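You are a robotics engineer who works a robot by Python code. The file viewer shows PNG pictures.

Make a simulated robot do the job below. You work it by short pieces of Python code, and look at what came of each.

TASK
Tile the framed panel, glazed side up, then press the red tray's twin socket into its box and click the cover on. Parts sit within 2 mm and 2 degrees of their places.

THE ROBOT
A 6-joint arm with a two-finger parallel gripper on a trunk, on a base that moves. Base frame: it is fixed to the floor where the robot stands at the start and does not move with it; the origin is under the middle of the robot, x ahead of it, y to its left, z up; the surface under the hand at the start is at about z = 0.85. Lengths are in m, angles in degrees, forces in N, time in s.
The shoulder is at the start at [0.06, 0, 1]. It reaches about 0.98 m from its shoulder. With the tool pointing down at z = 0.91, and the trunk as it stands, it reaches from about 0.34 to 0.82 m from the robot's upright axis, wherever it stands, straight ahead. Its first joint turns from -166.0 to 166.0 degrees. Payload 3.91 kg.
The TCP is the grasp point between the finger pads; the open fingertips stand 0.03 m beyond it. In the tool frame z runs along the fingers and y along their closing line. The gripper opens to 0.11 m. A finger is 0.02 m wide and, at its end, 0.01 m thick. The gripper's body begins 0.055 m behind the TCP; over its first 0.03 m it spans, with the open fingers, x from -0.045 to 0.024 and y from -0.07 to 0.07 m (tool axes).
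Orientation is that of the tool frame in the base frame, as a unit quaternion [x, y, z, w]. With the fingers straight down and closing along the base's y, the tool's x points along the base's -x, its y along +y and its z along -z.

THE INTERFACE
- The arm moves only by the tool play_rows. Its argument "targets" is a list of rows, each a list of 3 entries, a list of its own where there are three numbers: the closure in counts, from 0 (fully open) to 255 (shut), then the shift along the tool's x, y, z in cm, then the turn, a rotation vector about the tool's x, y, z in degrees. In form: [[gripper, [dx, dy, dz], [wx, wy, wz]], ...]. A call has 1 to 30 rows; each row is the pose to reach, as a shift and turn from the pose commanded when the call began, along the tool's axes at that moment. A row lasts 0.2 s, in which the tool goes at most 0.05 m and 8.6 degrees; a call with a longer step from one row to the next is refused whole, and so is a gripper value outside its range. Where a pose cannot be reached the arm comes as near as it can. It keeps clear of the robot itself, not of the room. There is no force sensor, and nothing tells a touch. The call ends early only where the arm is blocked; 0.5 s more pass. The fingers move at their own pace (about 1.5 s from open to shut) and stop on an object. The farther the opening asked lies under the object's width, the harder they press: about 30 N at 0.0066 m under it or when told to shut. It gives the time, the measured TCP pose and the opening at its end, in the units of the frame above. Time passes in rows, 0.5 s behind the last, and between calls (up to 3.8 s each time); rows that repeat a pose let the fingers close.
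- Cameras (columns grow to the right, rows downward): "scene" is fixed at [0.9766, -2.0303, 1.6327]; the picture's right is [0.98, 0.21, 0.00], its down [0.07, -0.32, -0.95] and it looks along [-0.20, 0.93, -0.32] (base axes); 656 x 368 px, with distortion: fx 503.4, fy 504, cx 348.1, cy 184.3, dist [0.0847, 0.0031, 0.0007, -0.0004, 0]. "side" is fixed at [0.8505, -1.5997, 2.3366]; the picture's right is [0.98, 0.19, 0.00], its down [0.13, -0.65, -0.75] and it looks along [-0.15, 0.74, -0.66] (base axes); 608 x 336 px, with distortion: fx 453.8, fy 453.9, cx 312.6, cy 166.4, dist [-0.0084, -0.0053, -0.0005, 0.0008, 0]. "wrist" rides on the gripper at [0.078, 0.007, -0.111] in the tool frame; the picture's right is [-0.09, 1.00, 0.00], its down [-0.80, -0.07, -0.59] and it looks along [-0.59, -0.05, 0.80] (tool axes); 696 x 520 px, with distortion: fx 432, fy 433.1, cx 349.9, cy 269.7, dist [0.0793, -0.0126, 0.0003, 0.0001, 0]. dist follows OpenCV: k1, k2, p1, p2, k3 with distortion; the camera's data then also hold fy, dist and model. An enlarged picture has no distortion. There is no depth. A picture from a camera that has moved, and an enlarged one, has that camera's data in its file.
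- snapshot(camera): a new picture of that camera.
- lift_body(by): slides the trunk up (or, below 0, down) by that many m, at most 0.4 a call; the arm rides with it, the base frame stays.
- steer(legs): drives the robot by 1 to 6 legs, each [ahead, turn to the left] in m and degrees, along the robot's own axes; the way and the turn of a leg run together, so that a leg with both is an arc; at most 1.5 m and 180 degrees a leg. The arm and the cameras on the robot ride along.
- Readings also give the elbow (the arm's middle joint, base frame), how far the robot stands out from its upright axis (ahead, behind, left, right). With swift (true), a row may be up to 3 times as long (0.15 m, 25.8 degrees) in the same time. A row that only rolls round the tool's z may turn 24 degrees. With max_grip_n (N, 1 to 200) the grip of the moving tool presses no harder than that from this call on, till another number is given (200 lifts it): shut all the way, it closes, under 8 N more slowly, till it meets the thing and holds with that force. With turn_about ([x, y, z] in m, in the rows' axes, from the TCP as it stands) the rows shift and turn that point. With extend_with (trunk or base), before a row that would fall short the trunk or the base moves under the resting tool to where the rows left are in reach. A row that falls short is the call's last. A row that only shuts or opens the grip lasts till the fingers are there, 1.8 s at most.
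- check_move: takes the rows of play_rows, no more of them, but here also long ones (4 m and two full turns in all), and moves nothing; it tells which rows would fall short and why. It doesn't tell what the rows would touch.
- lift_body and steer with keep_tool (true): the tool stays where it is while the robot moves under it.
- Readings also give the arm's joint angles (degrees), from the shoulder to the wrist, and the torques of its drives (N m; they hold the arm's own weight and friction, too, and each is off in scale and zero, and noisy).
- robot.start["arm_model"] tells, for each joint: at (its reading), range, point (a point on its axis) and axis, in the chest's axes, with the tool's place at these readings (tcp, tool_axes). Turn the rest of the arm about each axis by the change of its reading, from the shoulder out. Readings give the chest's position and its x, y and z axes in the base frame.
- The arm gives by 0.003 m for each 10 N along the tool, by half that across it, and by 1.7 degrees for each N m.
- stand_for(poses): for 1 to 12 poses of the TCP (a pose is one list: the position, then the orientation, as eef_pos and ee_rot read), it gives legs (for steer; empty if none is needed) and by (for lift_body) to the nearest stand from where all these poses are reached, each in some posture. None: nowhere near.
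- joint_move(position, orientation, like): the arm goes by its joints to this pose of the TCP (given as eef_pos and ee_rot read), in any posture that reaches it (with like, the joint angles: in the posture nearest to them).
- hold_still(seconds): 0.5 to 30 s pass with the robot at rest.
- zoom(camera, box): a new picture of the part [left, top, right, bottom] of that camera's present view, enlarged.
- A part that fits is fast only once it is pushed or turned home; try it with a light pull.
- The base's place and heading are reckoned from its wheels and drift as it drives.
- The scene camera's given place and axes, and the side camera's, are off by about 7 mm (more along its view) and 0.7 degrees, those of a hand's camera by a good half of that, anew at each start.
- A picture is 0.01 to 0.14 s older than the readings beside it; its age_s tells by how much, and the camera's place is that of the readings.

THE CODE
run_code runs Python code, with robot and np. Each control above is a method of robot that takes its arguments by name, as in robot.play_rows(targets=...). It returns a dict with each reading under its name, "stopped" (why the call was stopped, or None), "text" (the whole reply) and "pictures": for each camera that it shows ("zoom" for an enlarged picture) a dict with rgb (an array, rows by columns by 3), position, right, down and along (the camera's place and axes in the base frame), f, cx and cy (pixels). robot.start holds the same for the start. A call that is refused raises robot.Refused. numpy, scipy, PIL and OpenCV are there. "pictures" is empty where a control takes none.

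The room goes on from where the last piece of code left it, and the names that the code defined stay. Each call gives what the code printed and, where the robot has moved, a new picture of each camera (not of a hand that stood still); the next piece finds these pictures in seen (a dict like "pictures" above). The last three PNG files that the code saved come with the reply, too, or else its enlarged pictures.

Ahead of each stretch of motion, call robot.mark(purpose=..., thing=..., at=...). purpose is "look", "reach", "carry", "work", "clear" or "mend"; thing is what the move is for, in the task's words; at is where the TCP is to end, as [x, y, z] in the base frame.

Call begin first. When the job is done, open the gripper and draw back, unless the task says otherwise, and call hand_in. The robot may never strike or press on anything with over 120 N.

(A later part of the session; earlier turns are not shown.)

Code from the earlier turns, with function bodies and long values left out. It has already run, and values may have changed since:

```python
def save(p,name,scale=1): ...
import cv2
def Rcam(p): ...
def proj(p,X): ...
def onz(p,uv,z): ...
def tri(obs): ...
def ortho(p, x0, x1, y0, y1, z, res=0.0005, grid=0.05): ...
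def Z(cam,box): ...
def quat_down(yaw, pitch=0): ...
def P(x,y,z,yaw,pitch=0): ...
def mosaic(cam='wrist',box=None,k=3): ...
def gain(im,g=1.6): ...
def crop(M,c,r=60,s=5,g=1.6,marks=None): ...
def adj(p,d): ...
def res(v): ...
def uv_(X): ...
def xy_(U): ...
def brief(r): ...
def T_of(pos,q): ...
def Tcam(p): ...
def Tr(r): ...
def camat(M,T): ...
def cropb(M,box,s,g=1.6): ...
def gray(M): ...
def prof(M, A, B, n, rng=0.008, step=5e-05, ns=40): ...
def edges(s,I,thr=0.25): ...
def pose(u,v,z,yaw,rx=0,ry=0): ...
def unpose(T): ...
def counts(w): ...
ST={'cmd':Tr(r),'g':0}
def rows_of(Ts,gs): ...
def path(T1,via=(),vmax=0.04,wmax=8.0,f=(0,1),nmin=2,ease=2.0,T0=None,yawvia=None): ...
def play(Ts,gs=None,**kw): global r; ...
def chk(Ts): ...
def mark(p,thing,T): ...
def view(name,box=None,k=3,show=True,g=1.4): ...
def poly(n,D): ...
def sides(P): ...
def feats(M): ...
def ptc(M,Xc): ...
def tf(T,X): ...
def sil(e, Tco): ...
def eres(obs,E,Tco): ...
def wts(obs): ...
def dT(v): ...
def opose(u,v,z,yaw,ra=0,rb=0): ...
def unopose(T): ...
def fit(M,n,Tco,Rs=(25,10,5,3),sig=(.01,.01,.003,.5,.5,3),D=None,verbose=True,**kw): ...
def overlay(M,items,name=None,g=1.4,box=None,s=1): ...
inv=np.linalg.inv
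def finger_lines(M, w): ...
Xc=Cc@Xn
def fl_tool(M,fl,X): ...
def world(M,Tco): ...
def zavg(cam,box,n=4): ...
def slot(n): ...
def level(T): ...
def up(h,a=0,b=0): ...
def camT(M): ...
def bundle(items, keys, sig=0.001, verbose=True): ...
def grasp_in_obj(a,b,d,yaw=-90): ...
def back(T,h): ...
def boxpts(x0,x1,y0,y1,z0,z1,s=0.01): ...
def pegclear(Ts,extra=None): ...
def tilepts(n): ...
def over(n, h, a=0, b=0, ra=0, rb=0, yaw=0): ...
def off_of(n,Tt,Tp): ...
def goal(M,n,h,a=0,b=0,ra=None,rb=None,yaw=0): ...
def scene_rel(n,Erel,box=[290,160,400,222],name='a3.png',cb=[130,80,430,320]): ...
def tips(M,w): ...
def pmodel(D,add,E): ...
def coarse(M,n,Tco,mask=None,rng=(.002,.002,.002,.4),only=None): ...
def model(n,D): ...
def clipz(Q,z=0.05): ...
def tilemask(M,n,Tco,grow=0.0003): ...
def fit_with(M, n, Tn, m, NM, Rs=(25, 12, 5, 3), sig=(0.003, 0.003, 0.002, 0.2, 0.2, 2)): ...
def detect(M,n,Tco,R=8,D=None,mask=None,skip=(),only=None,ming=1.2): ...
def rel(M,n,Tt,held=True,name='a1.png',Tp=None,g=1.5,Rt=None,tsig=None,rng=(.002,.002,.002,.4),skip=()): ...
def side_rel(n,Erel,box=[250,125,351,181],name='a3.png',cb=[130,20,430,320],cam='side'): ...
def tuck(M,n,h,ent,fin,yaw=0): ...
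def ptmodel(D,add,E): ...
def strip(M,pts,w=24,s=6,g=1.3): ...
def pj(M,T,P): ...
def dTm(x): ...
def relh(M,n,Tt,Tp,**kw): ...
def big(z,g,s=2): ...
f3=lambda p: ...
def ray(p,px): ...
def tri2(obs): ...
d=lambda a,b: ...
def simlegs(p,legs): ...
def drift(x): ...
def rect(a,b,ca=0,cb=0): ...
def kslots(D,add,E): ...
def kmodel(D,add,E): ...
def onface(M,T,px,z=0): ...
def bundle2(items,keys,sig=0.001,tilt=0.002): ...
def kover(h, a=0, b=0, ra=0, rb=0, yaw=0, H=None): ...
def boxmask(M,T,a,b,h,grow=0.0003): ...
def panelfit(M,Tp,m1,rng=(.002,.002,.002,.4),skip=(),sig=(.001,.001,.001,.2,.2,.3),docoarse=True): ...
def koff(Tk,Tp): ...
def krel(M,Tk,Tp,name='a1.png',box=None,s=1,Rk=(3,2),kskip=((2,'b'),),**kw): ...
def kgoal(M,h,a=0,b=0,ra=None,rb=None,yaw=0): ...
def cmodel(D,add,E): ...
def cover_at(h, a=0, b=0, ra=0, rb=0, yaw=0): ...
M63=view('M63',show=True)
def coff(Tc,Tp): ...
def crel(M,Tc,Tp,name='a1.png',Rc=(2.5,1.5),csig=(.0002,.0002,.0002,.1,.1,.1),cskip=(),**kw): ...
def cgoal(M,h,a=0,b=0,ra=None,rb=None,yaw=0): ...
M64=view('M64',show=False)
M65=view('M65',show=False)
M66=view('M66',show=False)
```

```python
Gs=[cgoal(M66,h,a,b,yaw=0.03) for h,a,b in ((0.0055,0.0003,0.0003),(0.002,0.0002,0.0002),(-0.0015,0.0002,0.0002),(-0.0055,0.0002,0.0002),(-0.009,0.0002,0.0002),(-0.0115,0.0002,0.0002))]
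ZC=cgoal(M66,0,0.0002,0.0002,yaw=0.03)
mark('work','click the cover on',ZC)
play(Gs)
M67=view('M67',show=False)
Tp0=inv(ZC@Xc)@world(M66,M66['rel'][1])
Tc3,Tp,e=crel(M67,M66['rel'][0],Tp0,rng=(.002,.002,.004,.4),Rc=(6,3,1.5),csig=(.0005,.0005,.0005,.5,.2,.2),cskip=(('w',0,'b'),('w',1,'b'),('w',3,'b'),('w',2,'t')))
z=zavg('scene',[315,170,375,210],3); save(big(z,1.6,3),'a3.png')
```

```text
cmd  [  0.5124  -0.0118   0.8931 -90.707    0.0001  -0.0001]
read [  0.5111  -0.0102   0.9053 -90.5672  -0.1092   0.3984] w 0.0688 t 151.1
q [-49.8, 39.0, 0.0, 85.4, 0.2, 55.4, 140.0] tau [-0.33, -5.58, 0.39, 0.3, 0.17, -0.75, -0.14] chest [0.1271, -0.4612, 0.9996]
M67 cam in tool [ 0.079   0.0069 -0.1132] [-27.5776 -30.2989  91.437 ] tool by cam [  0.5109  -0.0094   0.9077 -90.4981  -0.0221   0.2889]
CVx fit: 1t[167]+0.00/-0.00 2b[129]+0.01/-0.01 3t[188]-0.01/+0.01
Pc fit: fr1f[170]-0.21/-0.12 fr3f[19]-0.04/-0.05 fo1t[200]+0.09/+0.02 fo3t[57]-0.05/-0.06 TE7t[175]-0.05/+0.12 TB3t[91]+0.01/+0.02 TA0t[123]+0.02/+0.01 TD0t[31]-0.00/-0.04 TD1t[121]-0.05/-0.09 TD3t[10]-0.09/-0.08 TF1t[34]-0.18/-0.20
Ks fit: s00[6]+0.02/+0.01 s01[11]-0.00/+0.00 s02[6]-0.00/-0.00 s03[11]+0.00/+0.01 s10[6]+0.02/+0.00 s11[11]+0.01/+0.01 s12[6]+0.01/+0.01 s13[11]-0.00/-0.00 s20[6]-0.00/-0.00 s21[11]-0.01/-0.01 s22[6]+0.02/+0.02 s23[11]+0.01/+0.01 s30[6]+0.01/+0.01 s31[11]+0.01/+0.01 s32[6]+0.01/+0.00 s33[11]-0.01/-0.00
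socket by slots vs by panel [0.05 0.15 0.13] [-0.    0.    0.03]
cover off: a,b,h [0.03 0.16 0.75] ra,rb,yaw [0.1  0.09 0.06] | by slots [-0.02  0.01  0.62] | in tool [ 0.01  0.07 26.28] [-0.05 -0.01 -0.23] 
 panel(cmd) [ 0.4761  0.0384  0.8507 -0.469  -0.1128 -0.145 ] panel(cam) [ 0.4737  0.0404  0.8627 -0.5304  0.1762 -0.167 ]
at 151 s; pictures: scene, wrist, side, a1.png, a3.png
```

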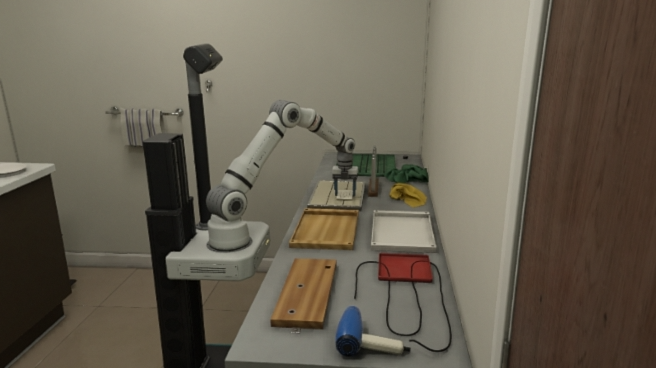

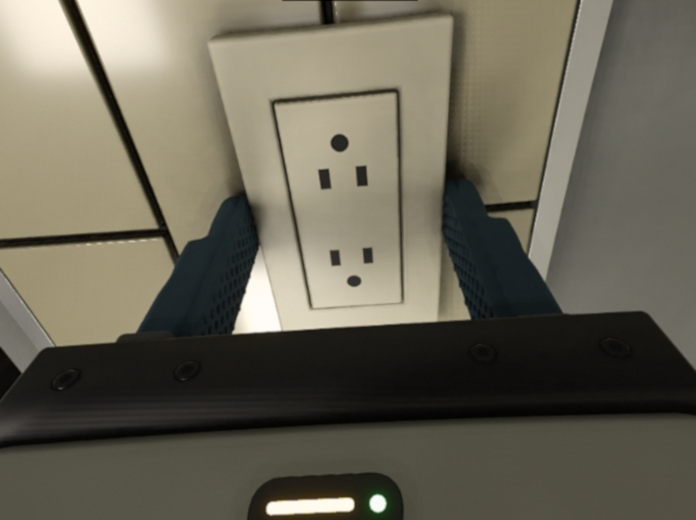

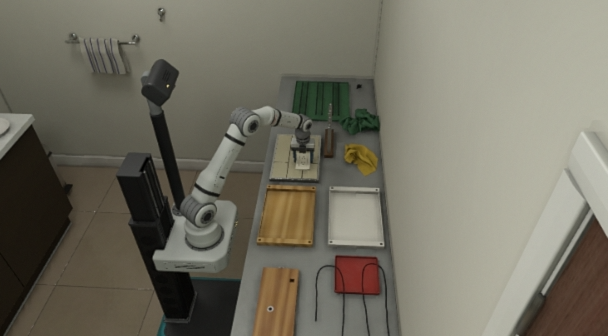

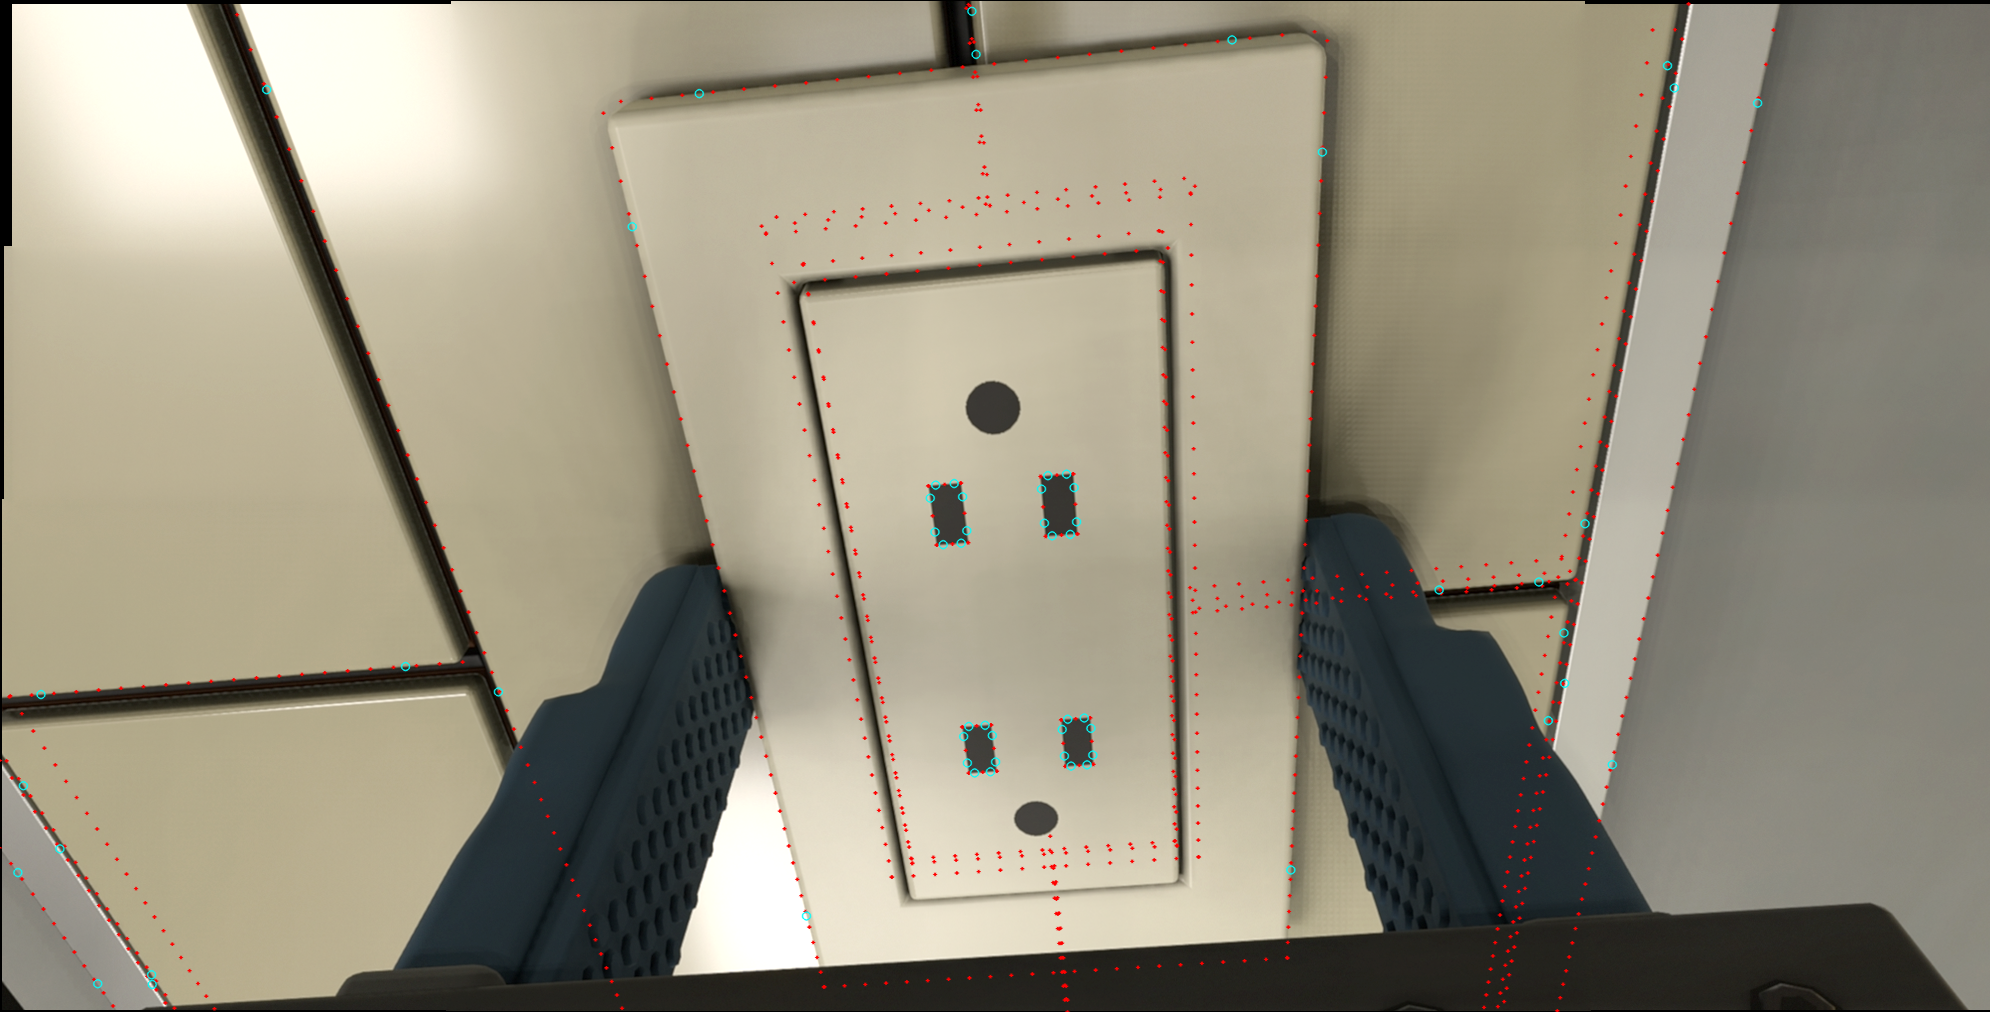

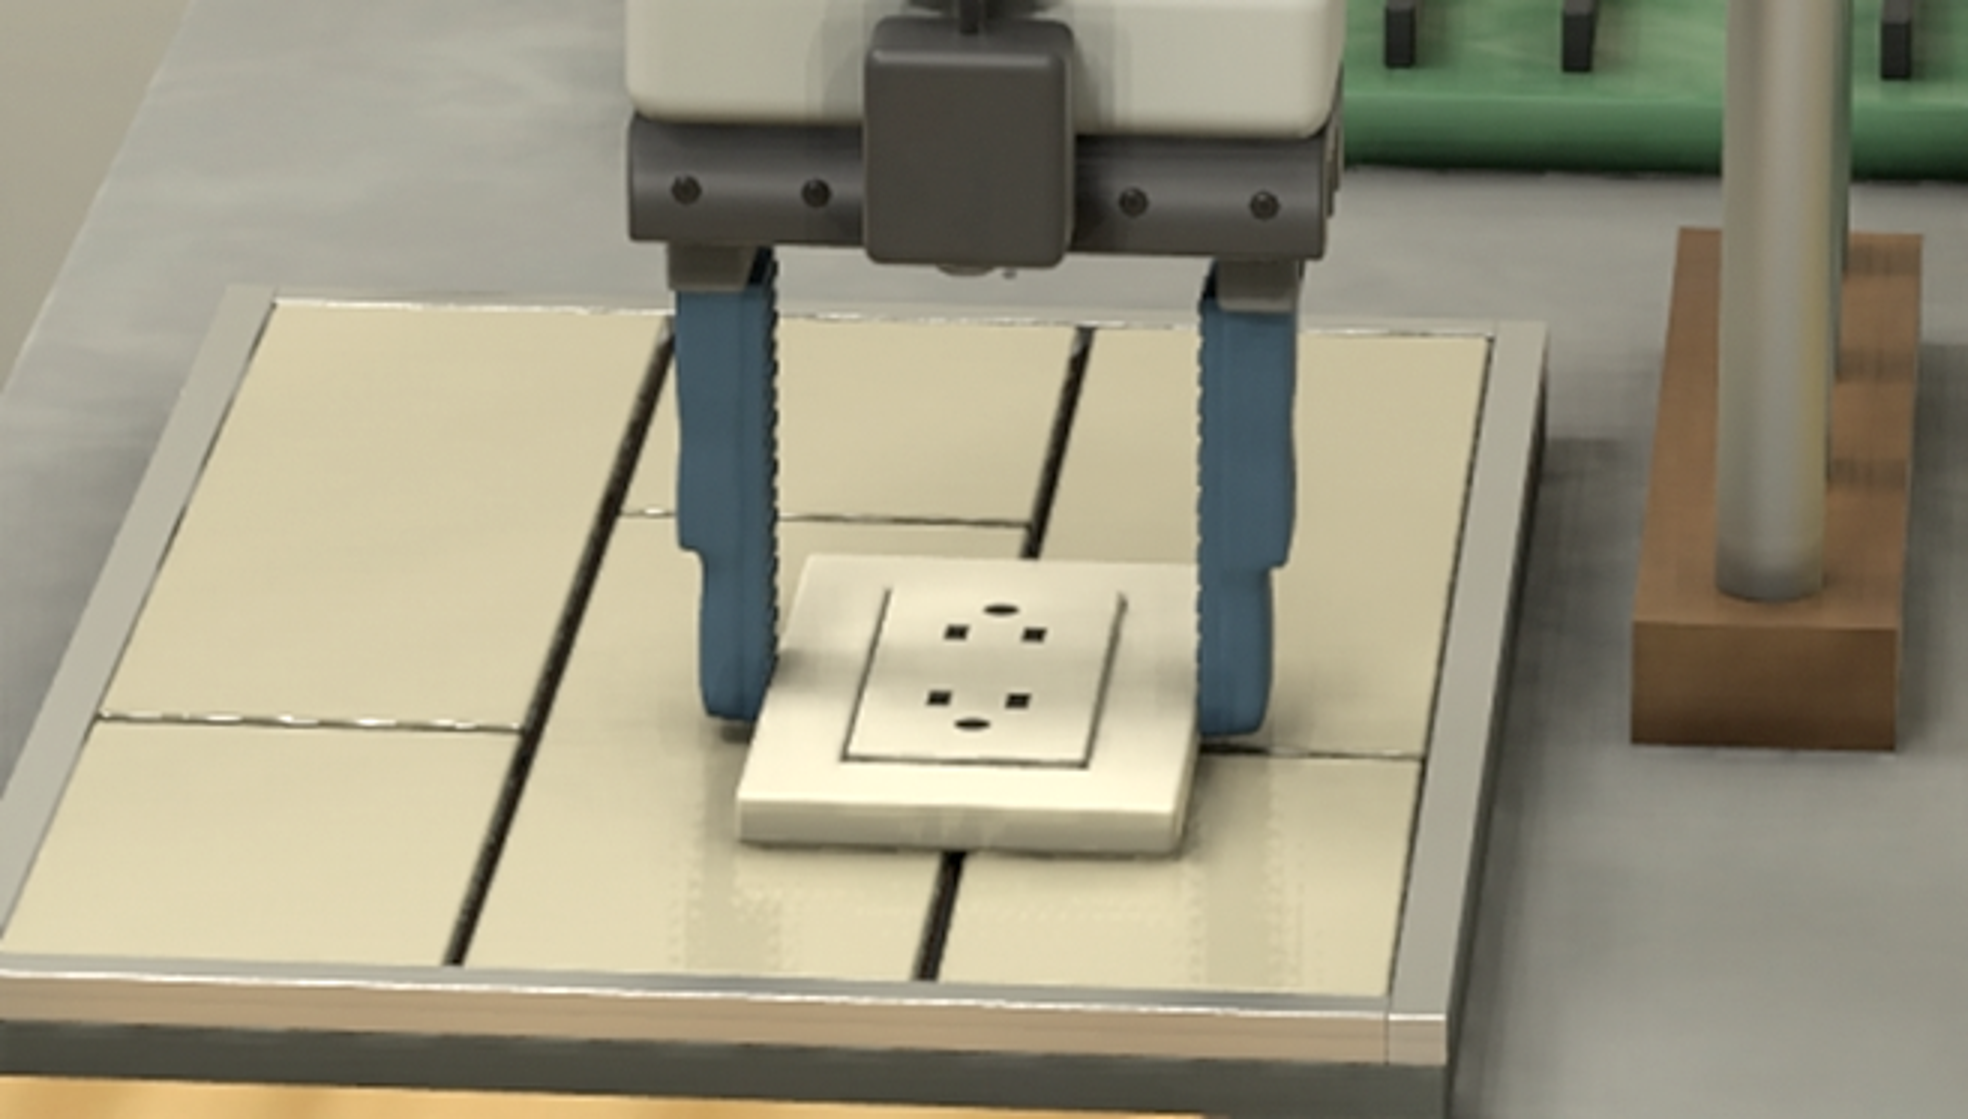

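```python
play([ZC@up(0.0135),ZC@up(0.0145)])
mark('work','check the cover with a light pull',ZC@up(-0.0045))
play([ZC@up(0.007),ZC@up(0.0),ZC@up(-0.0035),ZC@up(-0.0045)])
M68=view('M68',show=False)
Tc3,Tp,e=crel(M68,M67['rel'][0],M67['rel'][1]@up(-0.001),rng=(.002,.002,.004,.4),Rc=(8,4,2,1.5),csig=(.0005,.0005,.001,.3,.2,.2),cskip=(('w',0,'b'),('w',1,'b'),('w',3,'b'),('w',2,'t')))
z=zavg('scene',[315,170,375,210],3); save(big(z,1.6,3),'a3.png')
```

```text
cmd  [  0.5123  -0.0118   0.8901 -90.707    0.0001  -0.0001]
read [  0.511   -0.0103   0.9052 -90.6424  -0.2595   0.2258] w 0.0688 t 151.6
q [-49.9, 39.0, 0.0, 85.5, 0.0, 55.2, 140.2] tau [-0.47, -4.42, 0.14, 1.39, -0.05, -0.73, -0.08] chest [0.1268, -0.4615, 0.9995]
cmd  [  0.5123  -0.0118   0.9091 -90.707    0.0001  -0.0001]
read [  0.5111  -0.0102   0.9052 -90.6424  -0.173    0.1505] w 0.0688 t 152.5
q [-49.9, 38.5, 0.0, 85.9, 0.0, 55.2, 140.3] tau [-0.44, -22.1, 0.18, -8.72, -0.21, 0.0, -0.07] chest [0.1289, -0.4588, 0.9993]
M68 cam in tool [ 0.0784  0.007  -0.1141] [-27.4592 -30.0469  91.4851] tool by cam [  0.5113  -0.0095   0.9081 -90.552   -0.1762   0.2728]
CVx fit: 1t[170]-0.00/+0.00 2b[129]+0.02/-0.02 3t[188]-0.01/+0.01
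Pc fit: fr1f[175]-0.20/-0.13 fo1t[199]+0.07/+0.02 fo3t[54]-0.04/-0.05 TE7t[175]-0.04/+0.12 TB3t[89]+0.03/+0.03 TA0t[122]+0.02/+0.01 TD0t[31]-0.00/-0.04 TD1t[121]-0.05/-0.08 TD3t[10]-0.10/-0.09 TF1t[34]-0.19/-0.21
Ks fit: s00[6]+0.02/+0.01 s01[11]-0.00/+0.00 s02[6]-0.00/+0.00 s03[11]+0.01/+0.01 s10[6]+0.01/+0.01 s11[11]+0.01/+0.01 s12[6]+0.01/+0.01 s13[11]-0.00/-0.00 s20[6]-0.00/+0.00 s21[11]-0.00/-0.00 s22[6]+0.02/+0.02 s23[11]+0.01/+0.01 s30[6]+0.01/+0.01 s31[11]+0.01/+0.01 s32[6]+0.01/+0.00 s33[11]-0.01/-0.00
socket by slots vs by panel [0.06 0.14 0.11] [-0.    0.    0.02]
cover off: a,b,h [0.03 0.16 0.78] ra,rb,yaw [ 0.07 -0.05  0.05] | by slots [-0.02  0.02  0.67] | in tool [ 0.01  0.04 26.1 ] [-0.04 -0.05 -0.22] 
 panel(cmd) [ 0.476   0.0384  0.867  -0.4615 -0.1236  0.0118] panel(cam) [ 0.4742  0.0403  0.8633 -0.5766  0.1494 -0.1644]
at 153 s; pictures: scene, wrist, side, a1.png, a3.png
```

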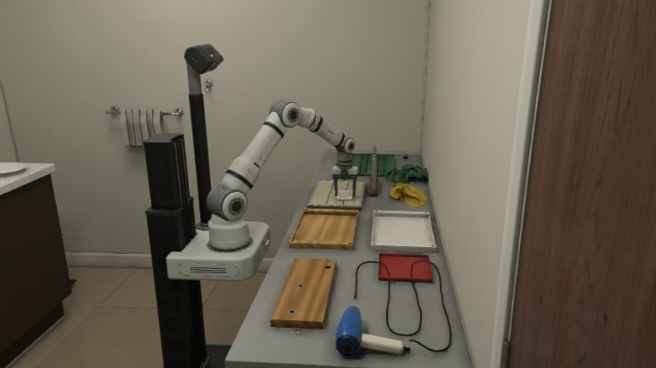

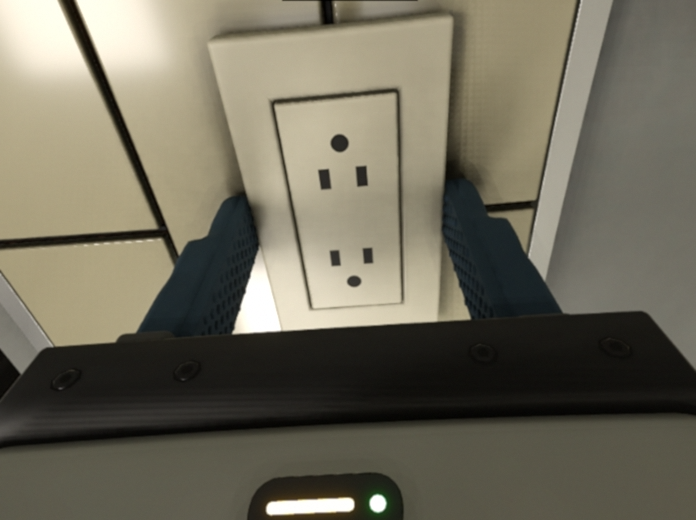

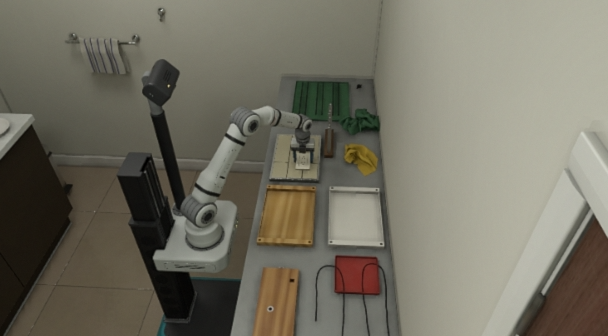

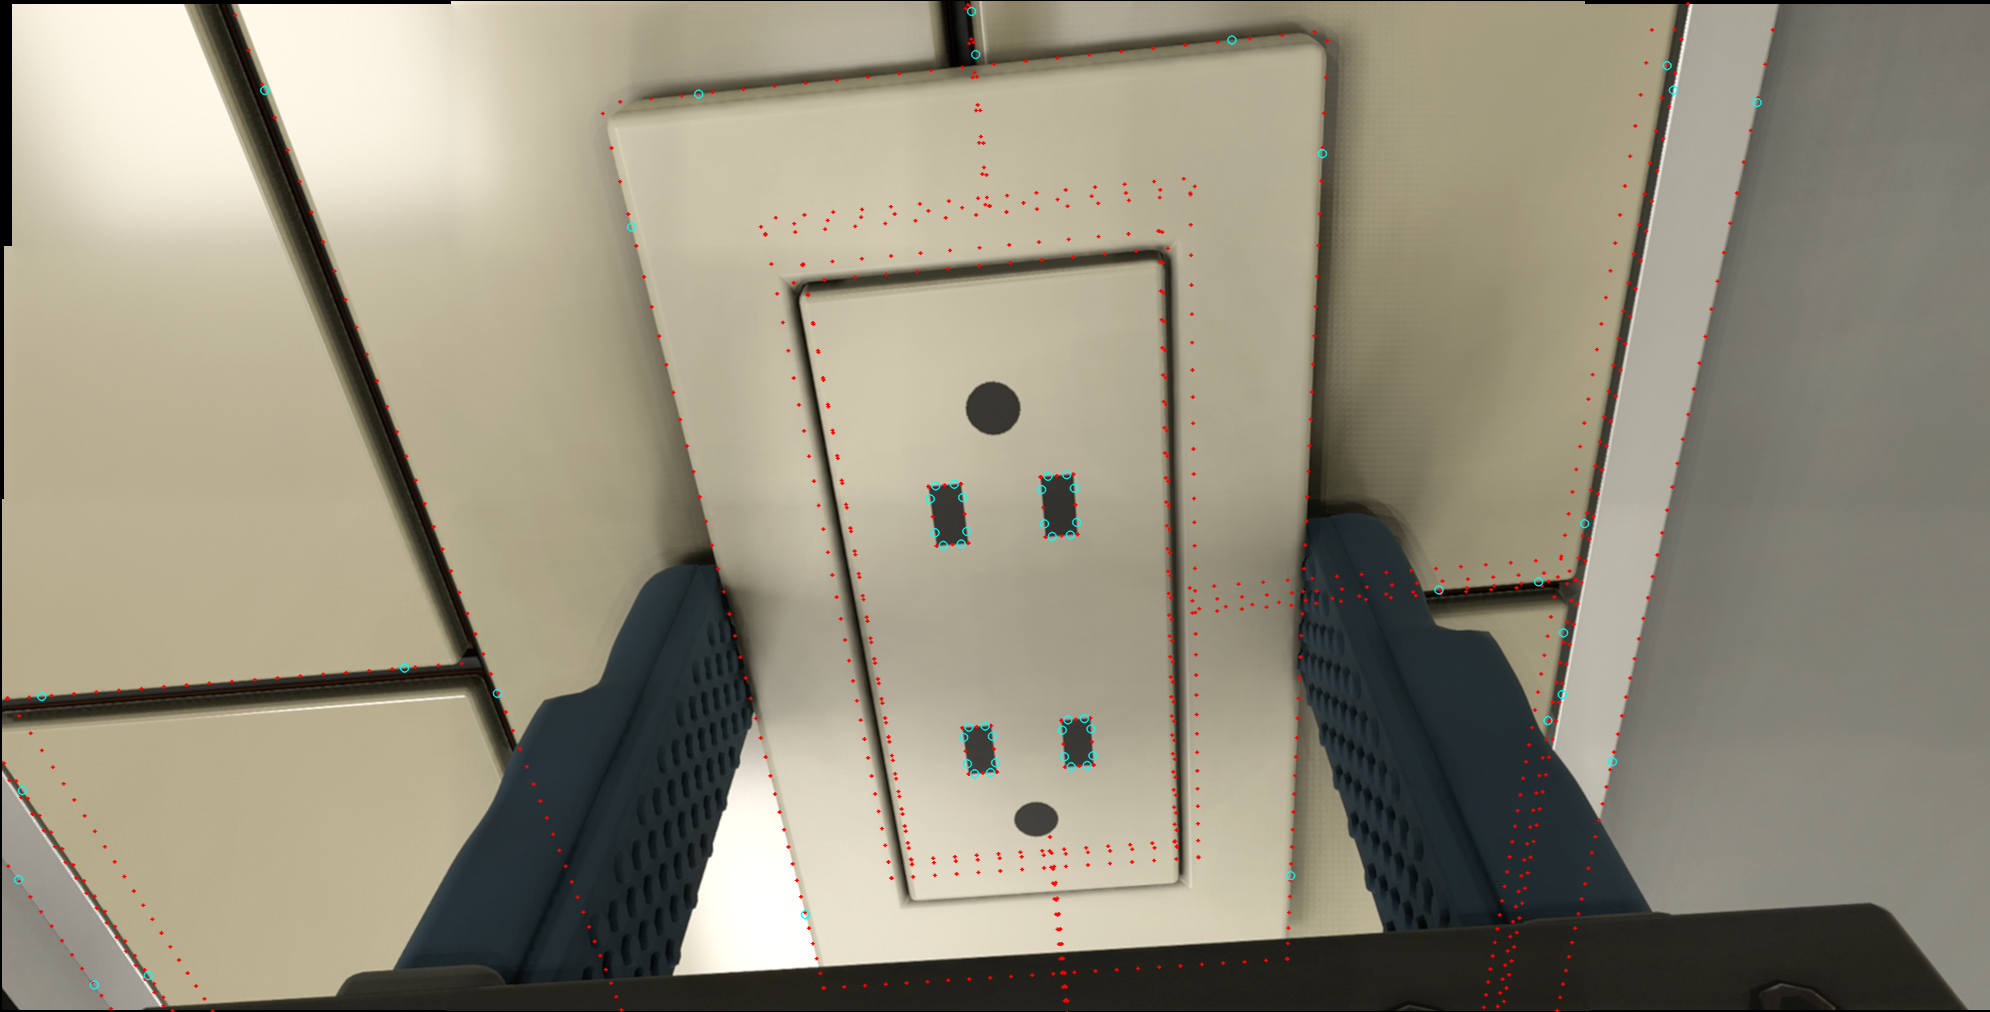

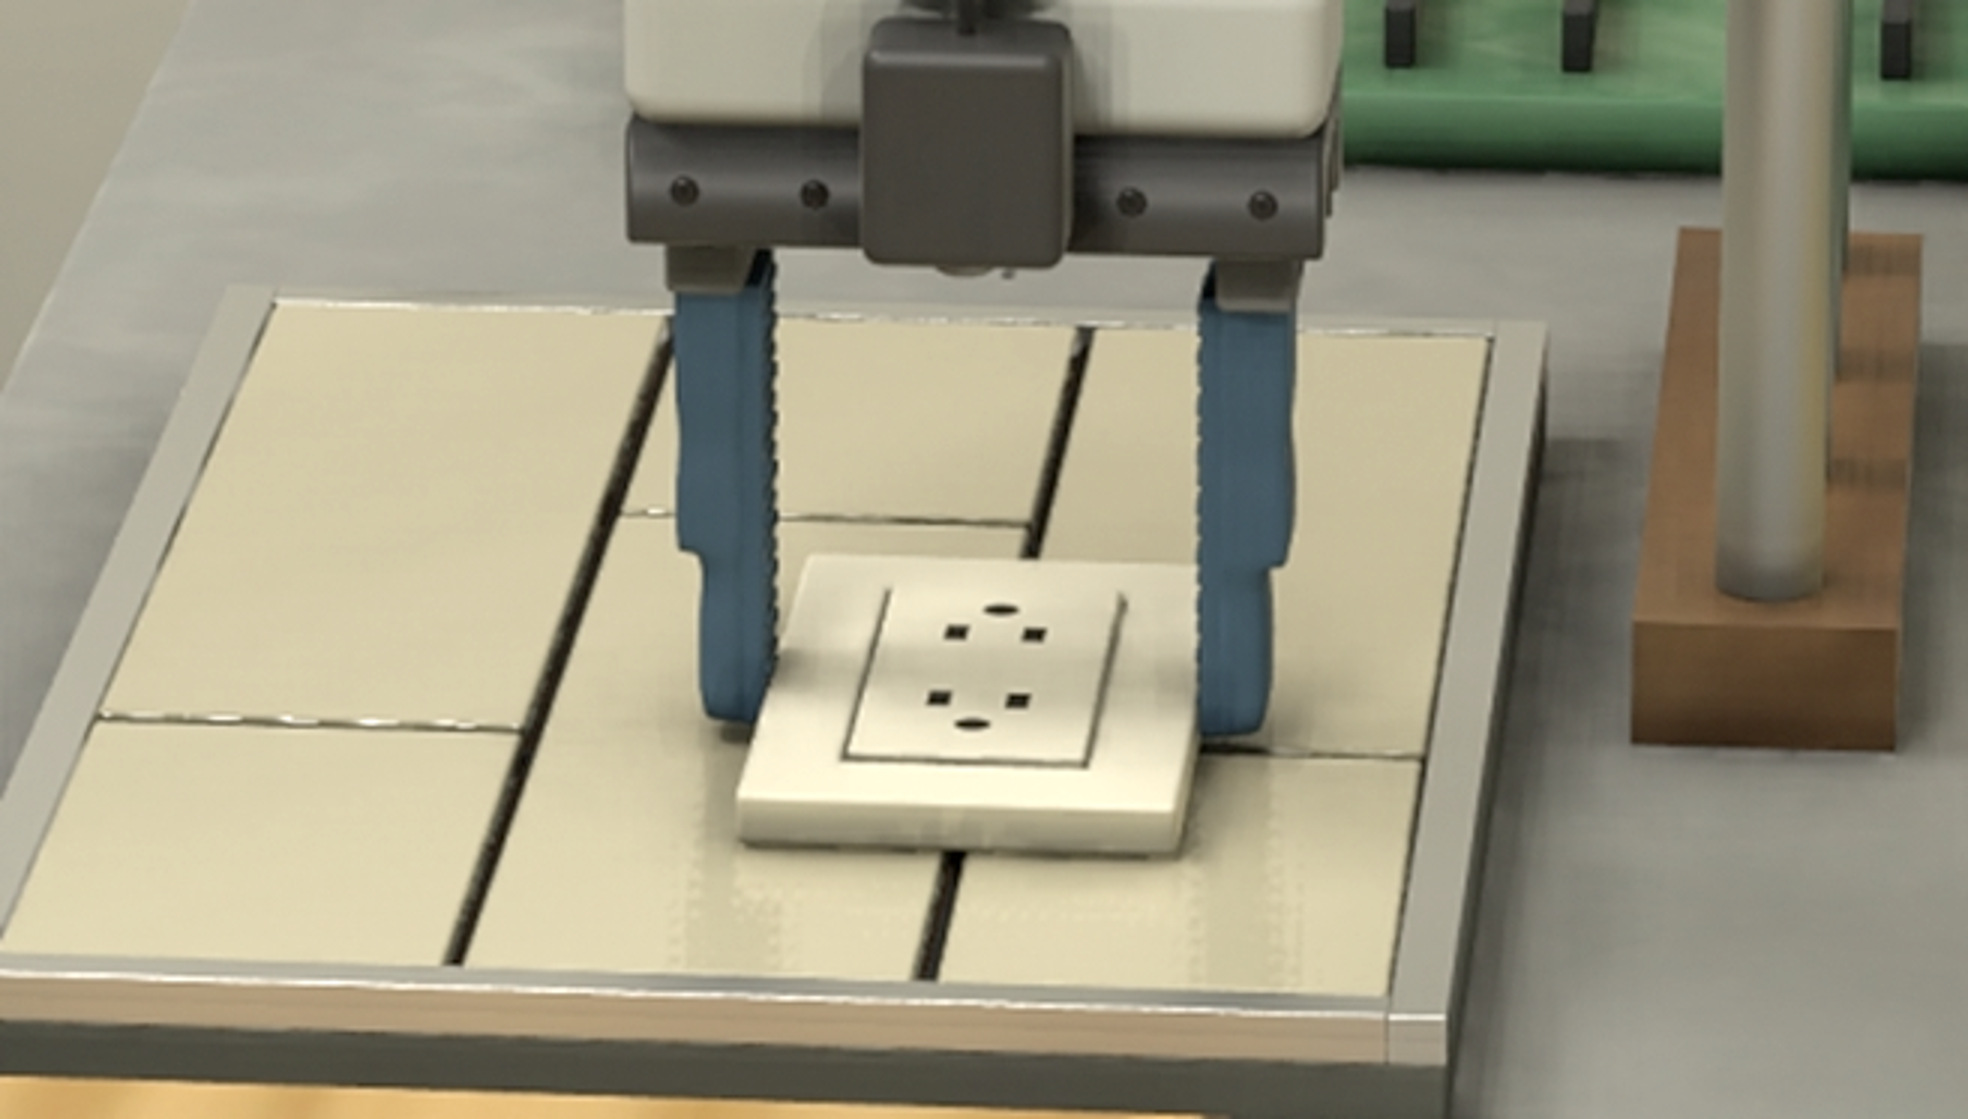

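```python
p0=unpose(ST['cmd']); T1=pose(0.44,-0.20,1.03,-90)
mark('clear','cover',T1)
play([ST['cmd'].copy()],counts(0.082))
Ts=path(T1,via=[(p0[0],p0[1],0.945),(p0[0]-0.015,p0[1]-0.04,1.0)])
print(pegclear(Ts))
play(Ts,0)
zf=zavg('side',[258,124,342,192],4); save(big(zf,1.4,3),'a1.png')
zg=zavg('scene',[296,168,384,216],4); save(big(zg,1.6,3),'a2.png')
```

```text
cmd  [  0.5123  -0.0118   0.9091 -90.707    0.0001  -0.0001]
read [  0.5113  -0.0109   0.9081 -90.6424  -0.2595   0.2258] w 0.0818 t 153.2
q [-49.9, 38.4, 0.0, 85.7, 0.0, 55.5, 140.3] tau [-0.55, -18.58, 0.14, -6.84, -0.11, 0.01, -0.08] chest [0.1289, -0.4589, 0.9998]
[ 78.  83.  93. 115. 143. 174. 207. 232. 240.]
cmd  [  0.44  -0.2    1.03 -90.     0.     0.  ]
read [  0.4402  -0.1995   1.0286 -90.1572   0.       0.    ] w 0.11 t 155.4
q [-40.7, 6.9, 0.0, 114.2, 0.0, 58.8, 130.5] tau [-0.24, -9.88, 0.17, -7.22, -0.12, 0.02, -0.06] chest [0.1288, -0.459, 0.9997]
at 155 s; pictures: scene, wrist, side, a1.png, a2.png
```

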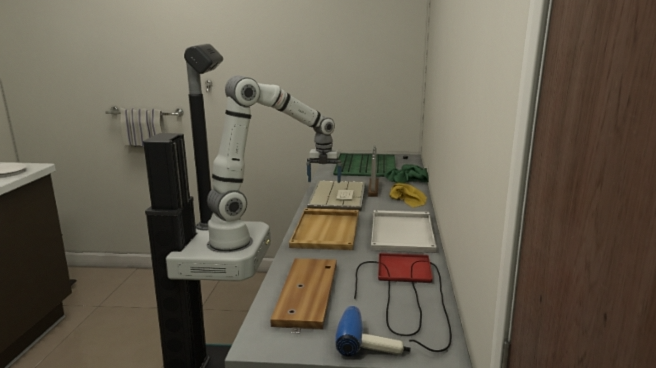

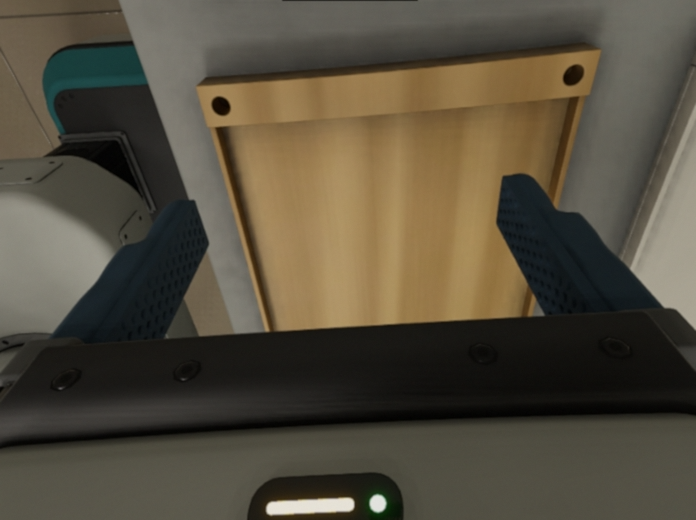

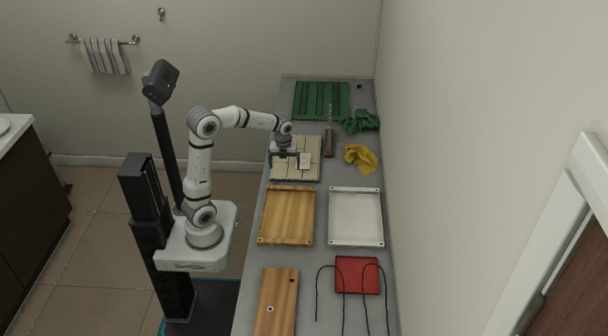

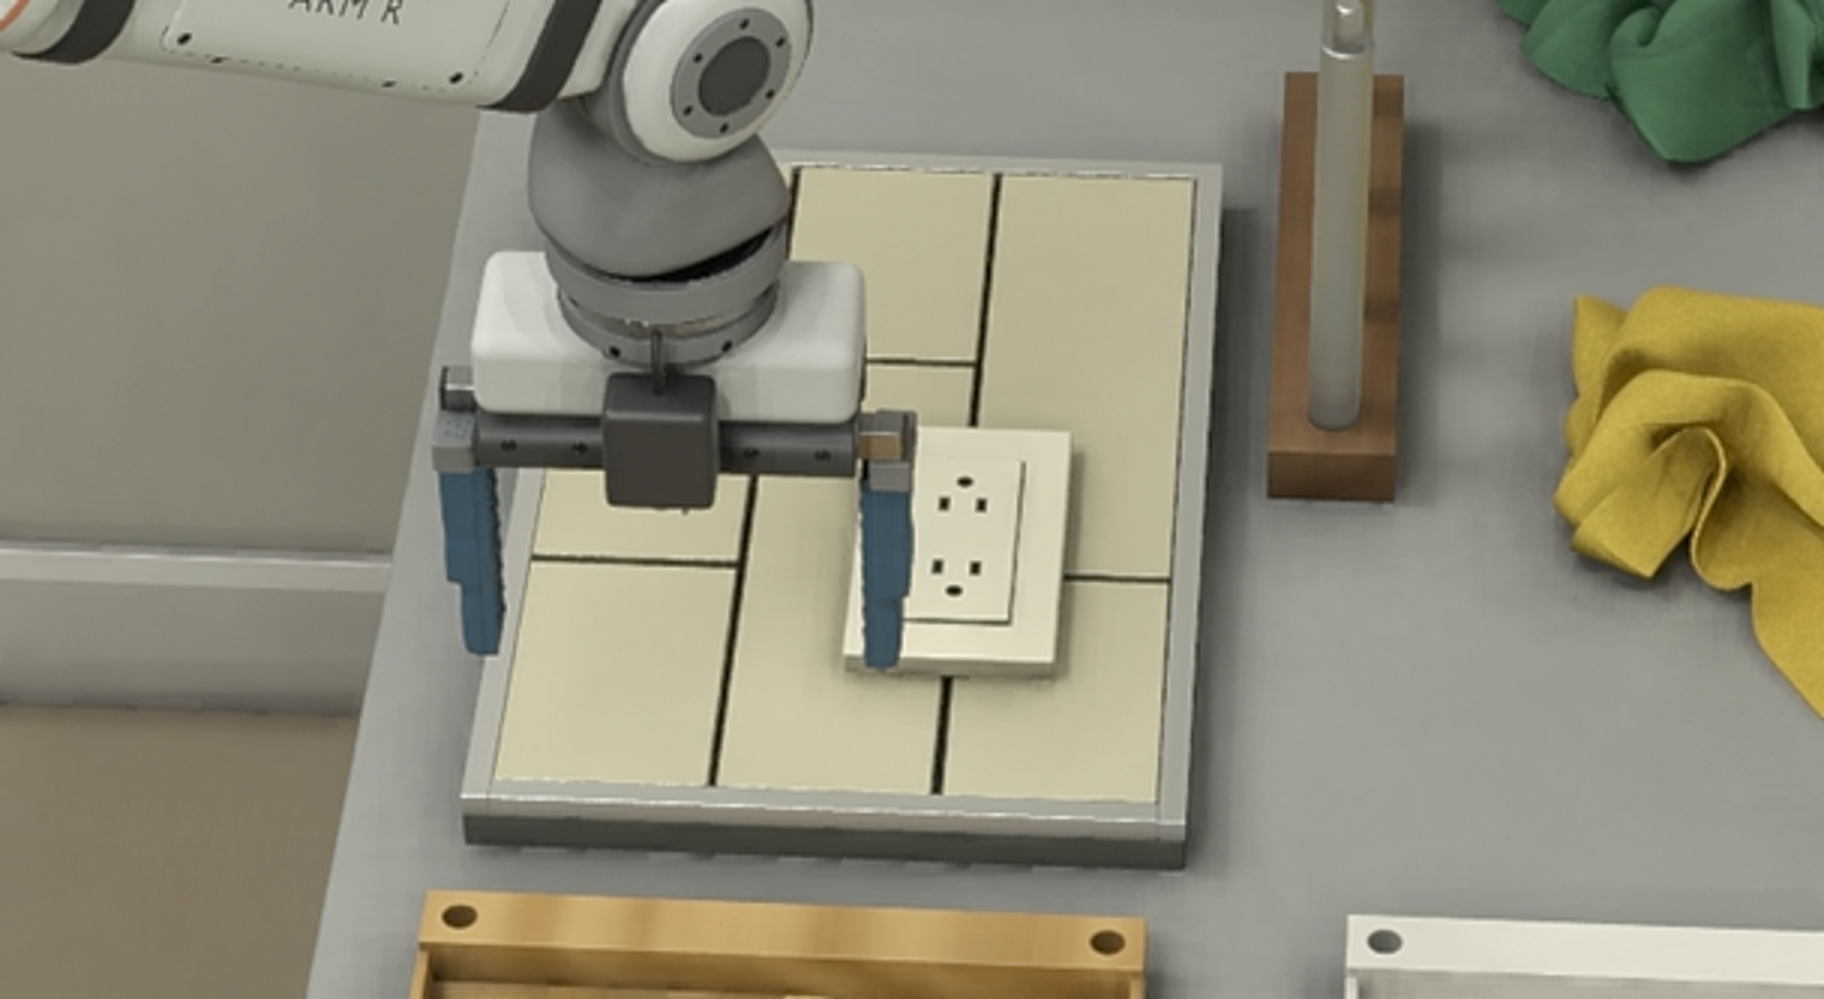

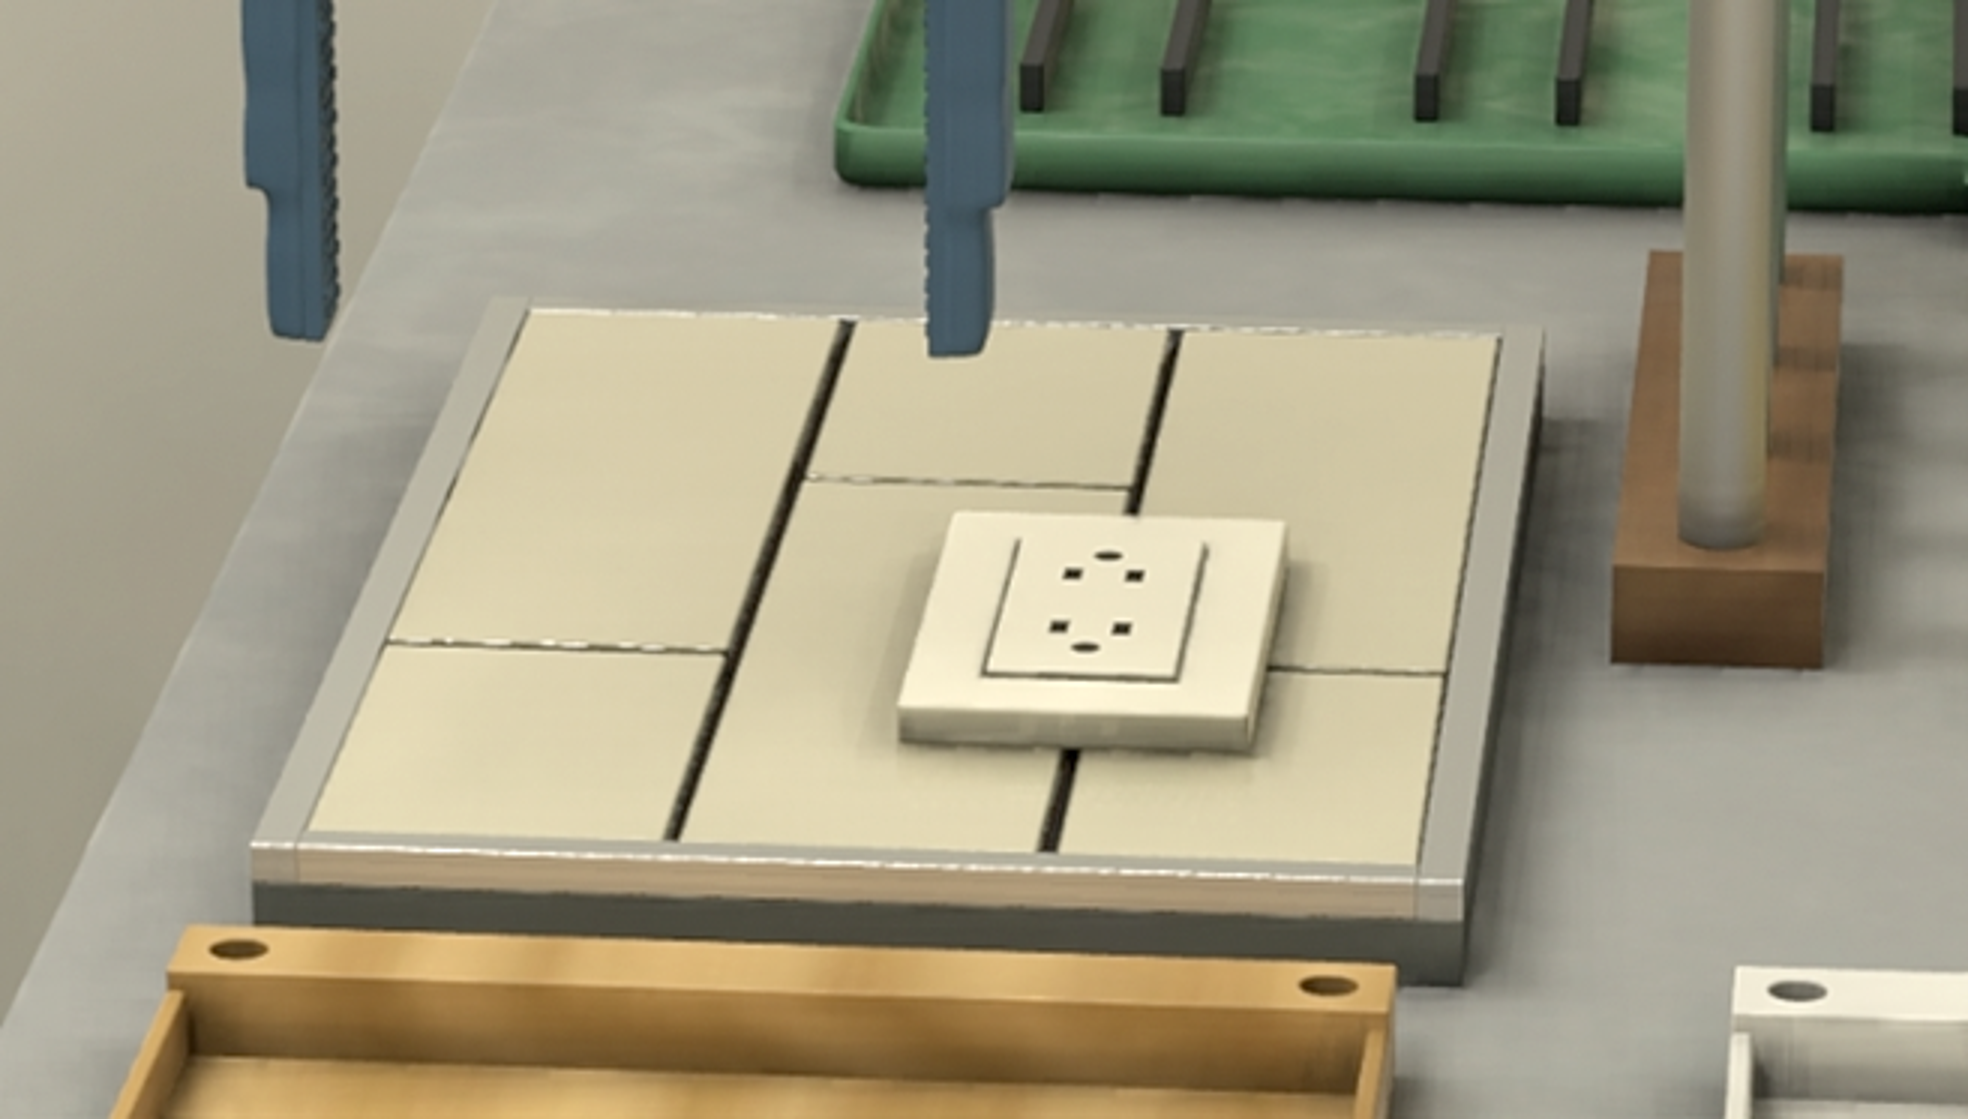

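```python
a=robot.start['pictures']; 
def cr(im,b,s): return cv2.resize(gain(im[b[1]:b[3],b[0]:b[2]],1.4),None,fx=s,fy=s,interpolation=cv2.INTER_CUBIC)
s1=robot.snapshot(camera='side')['pictures']['side']['rgb']; c1=robot.snapshot(camera='scene')['pictures']['scene']['rgb']
b=[225,65,405,336]; save(np.concatenate([cr(a['side']['rgb'],b,4),cr(s1,b,4)],1),'a1.png')
b=[225,135,480,368]; save(np.concatenate([cr(a['scene']['rgb'],b,3.8),cr(c1,b,3.8)],1),'a2.png')
```

```text
at 155 s; pictures: a1.png, a2.png
```

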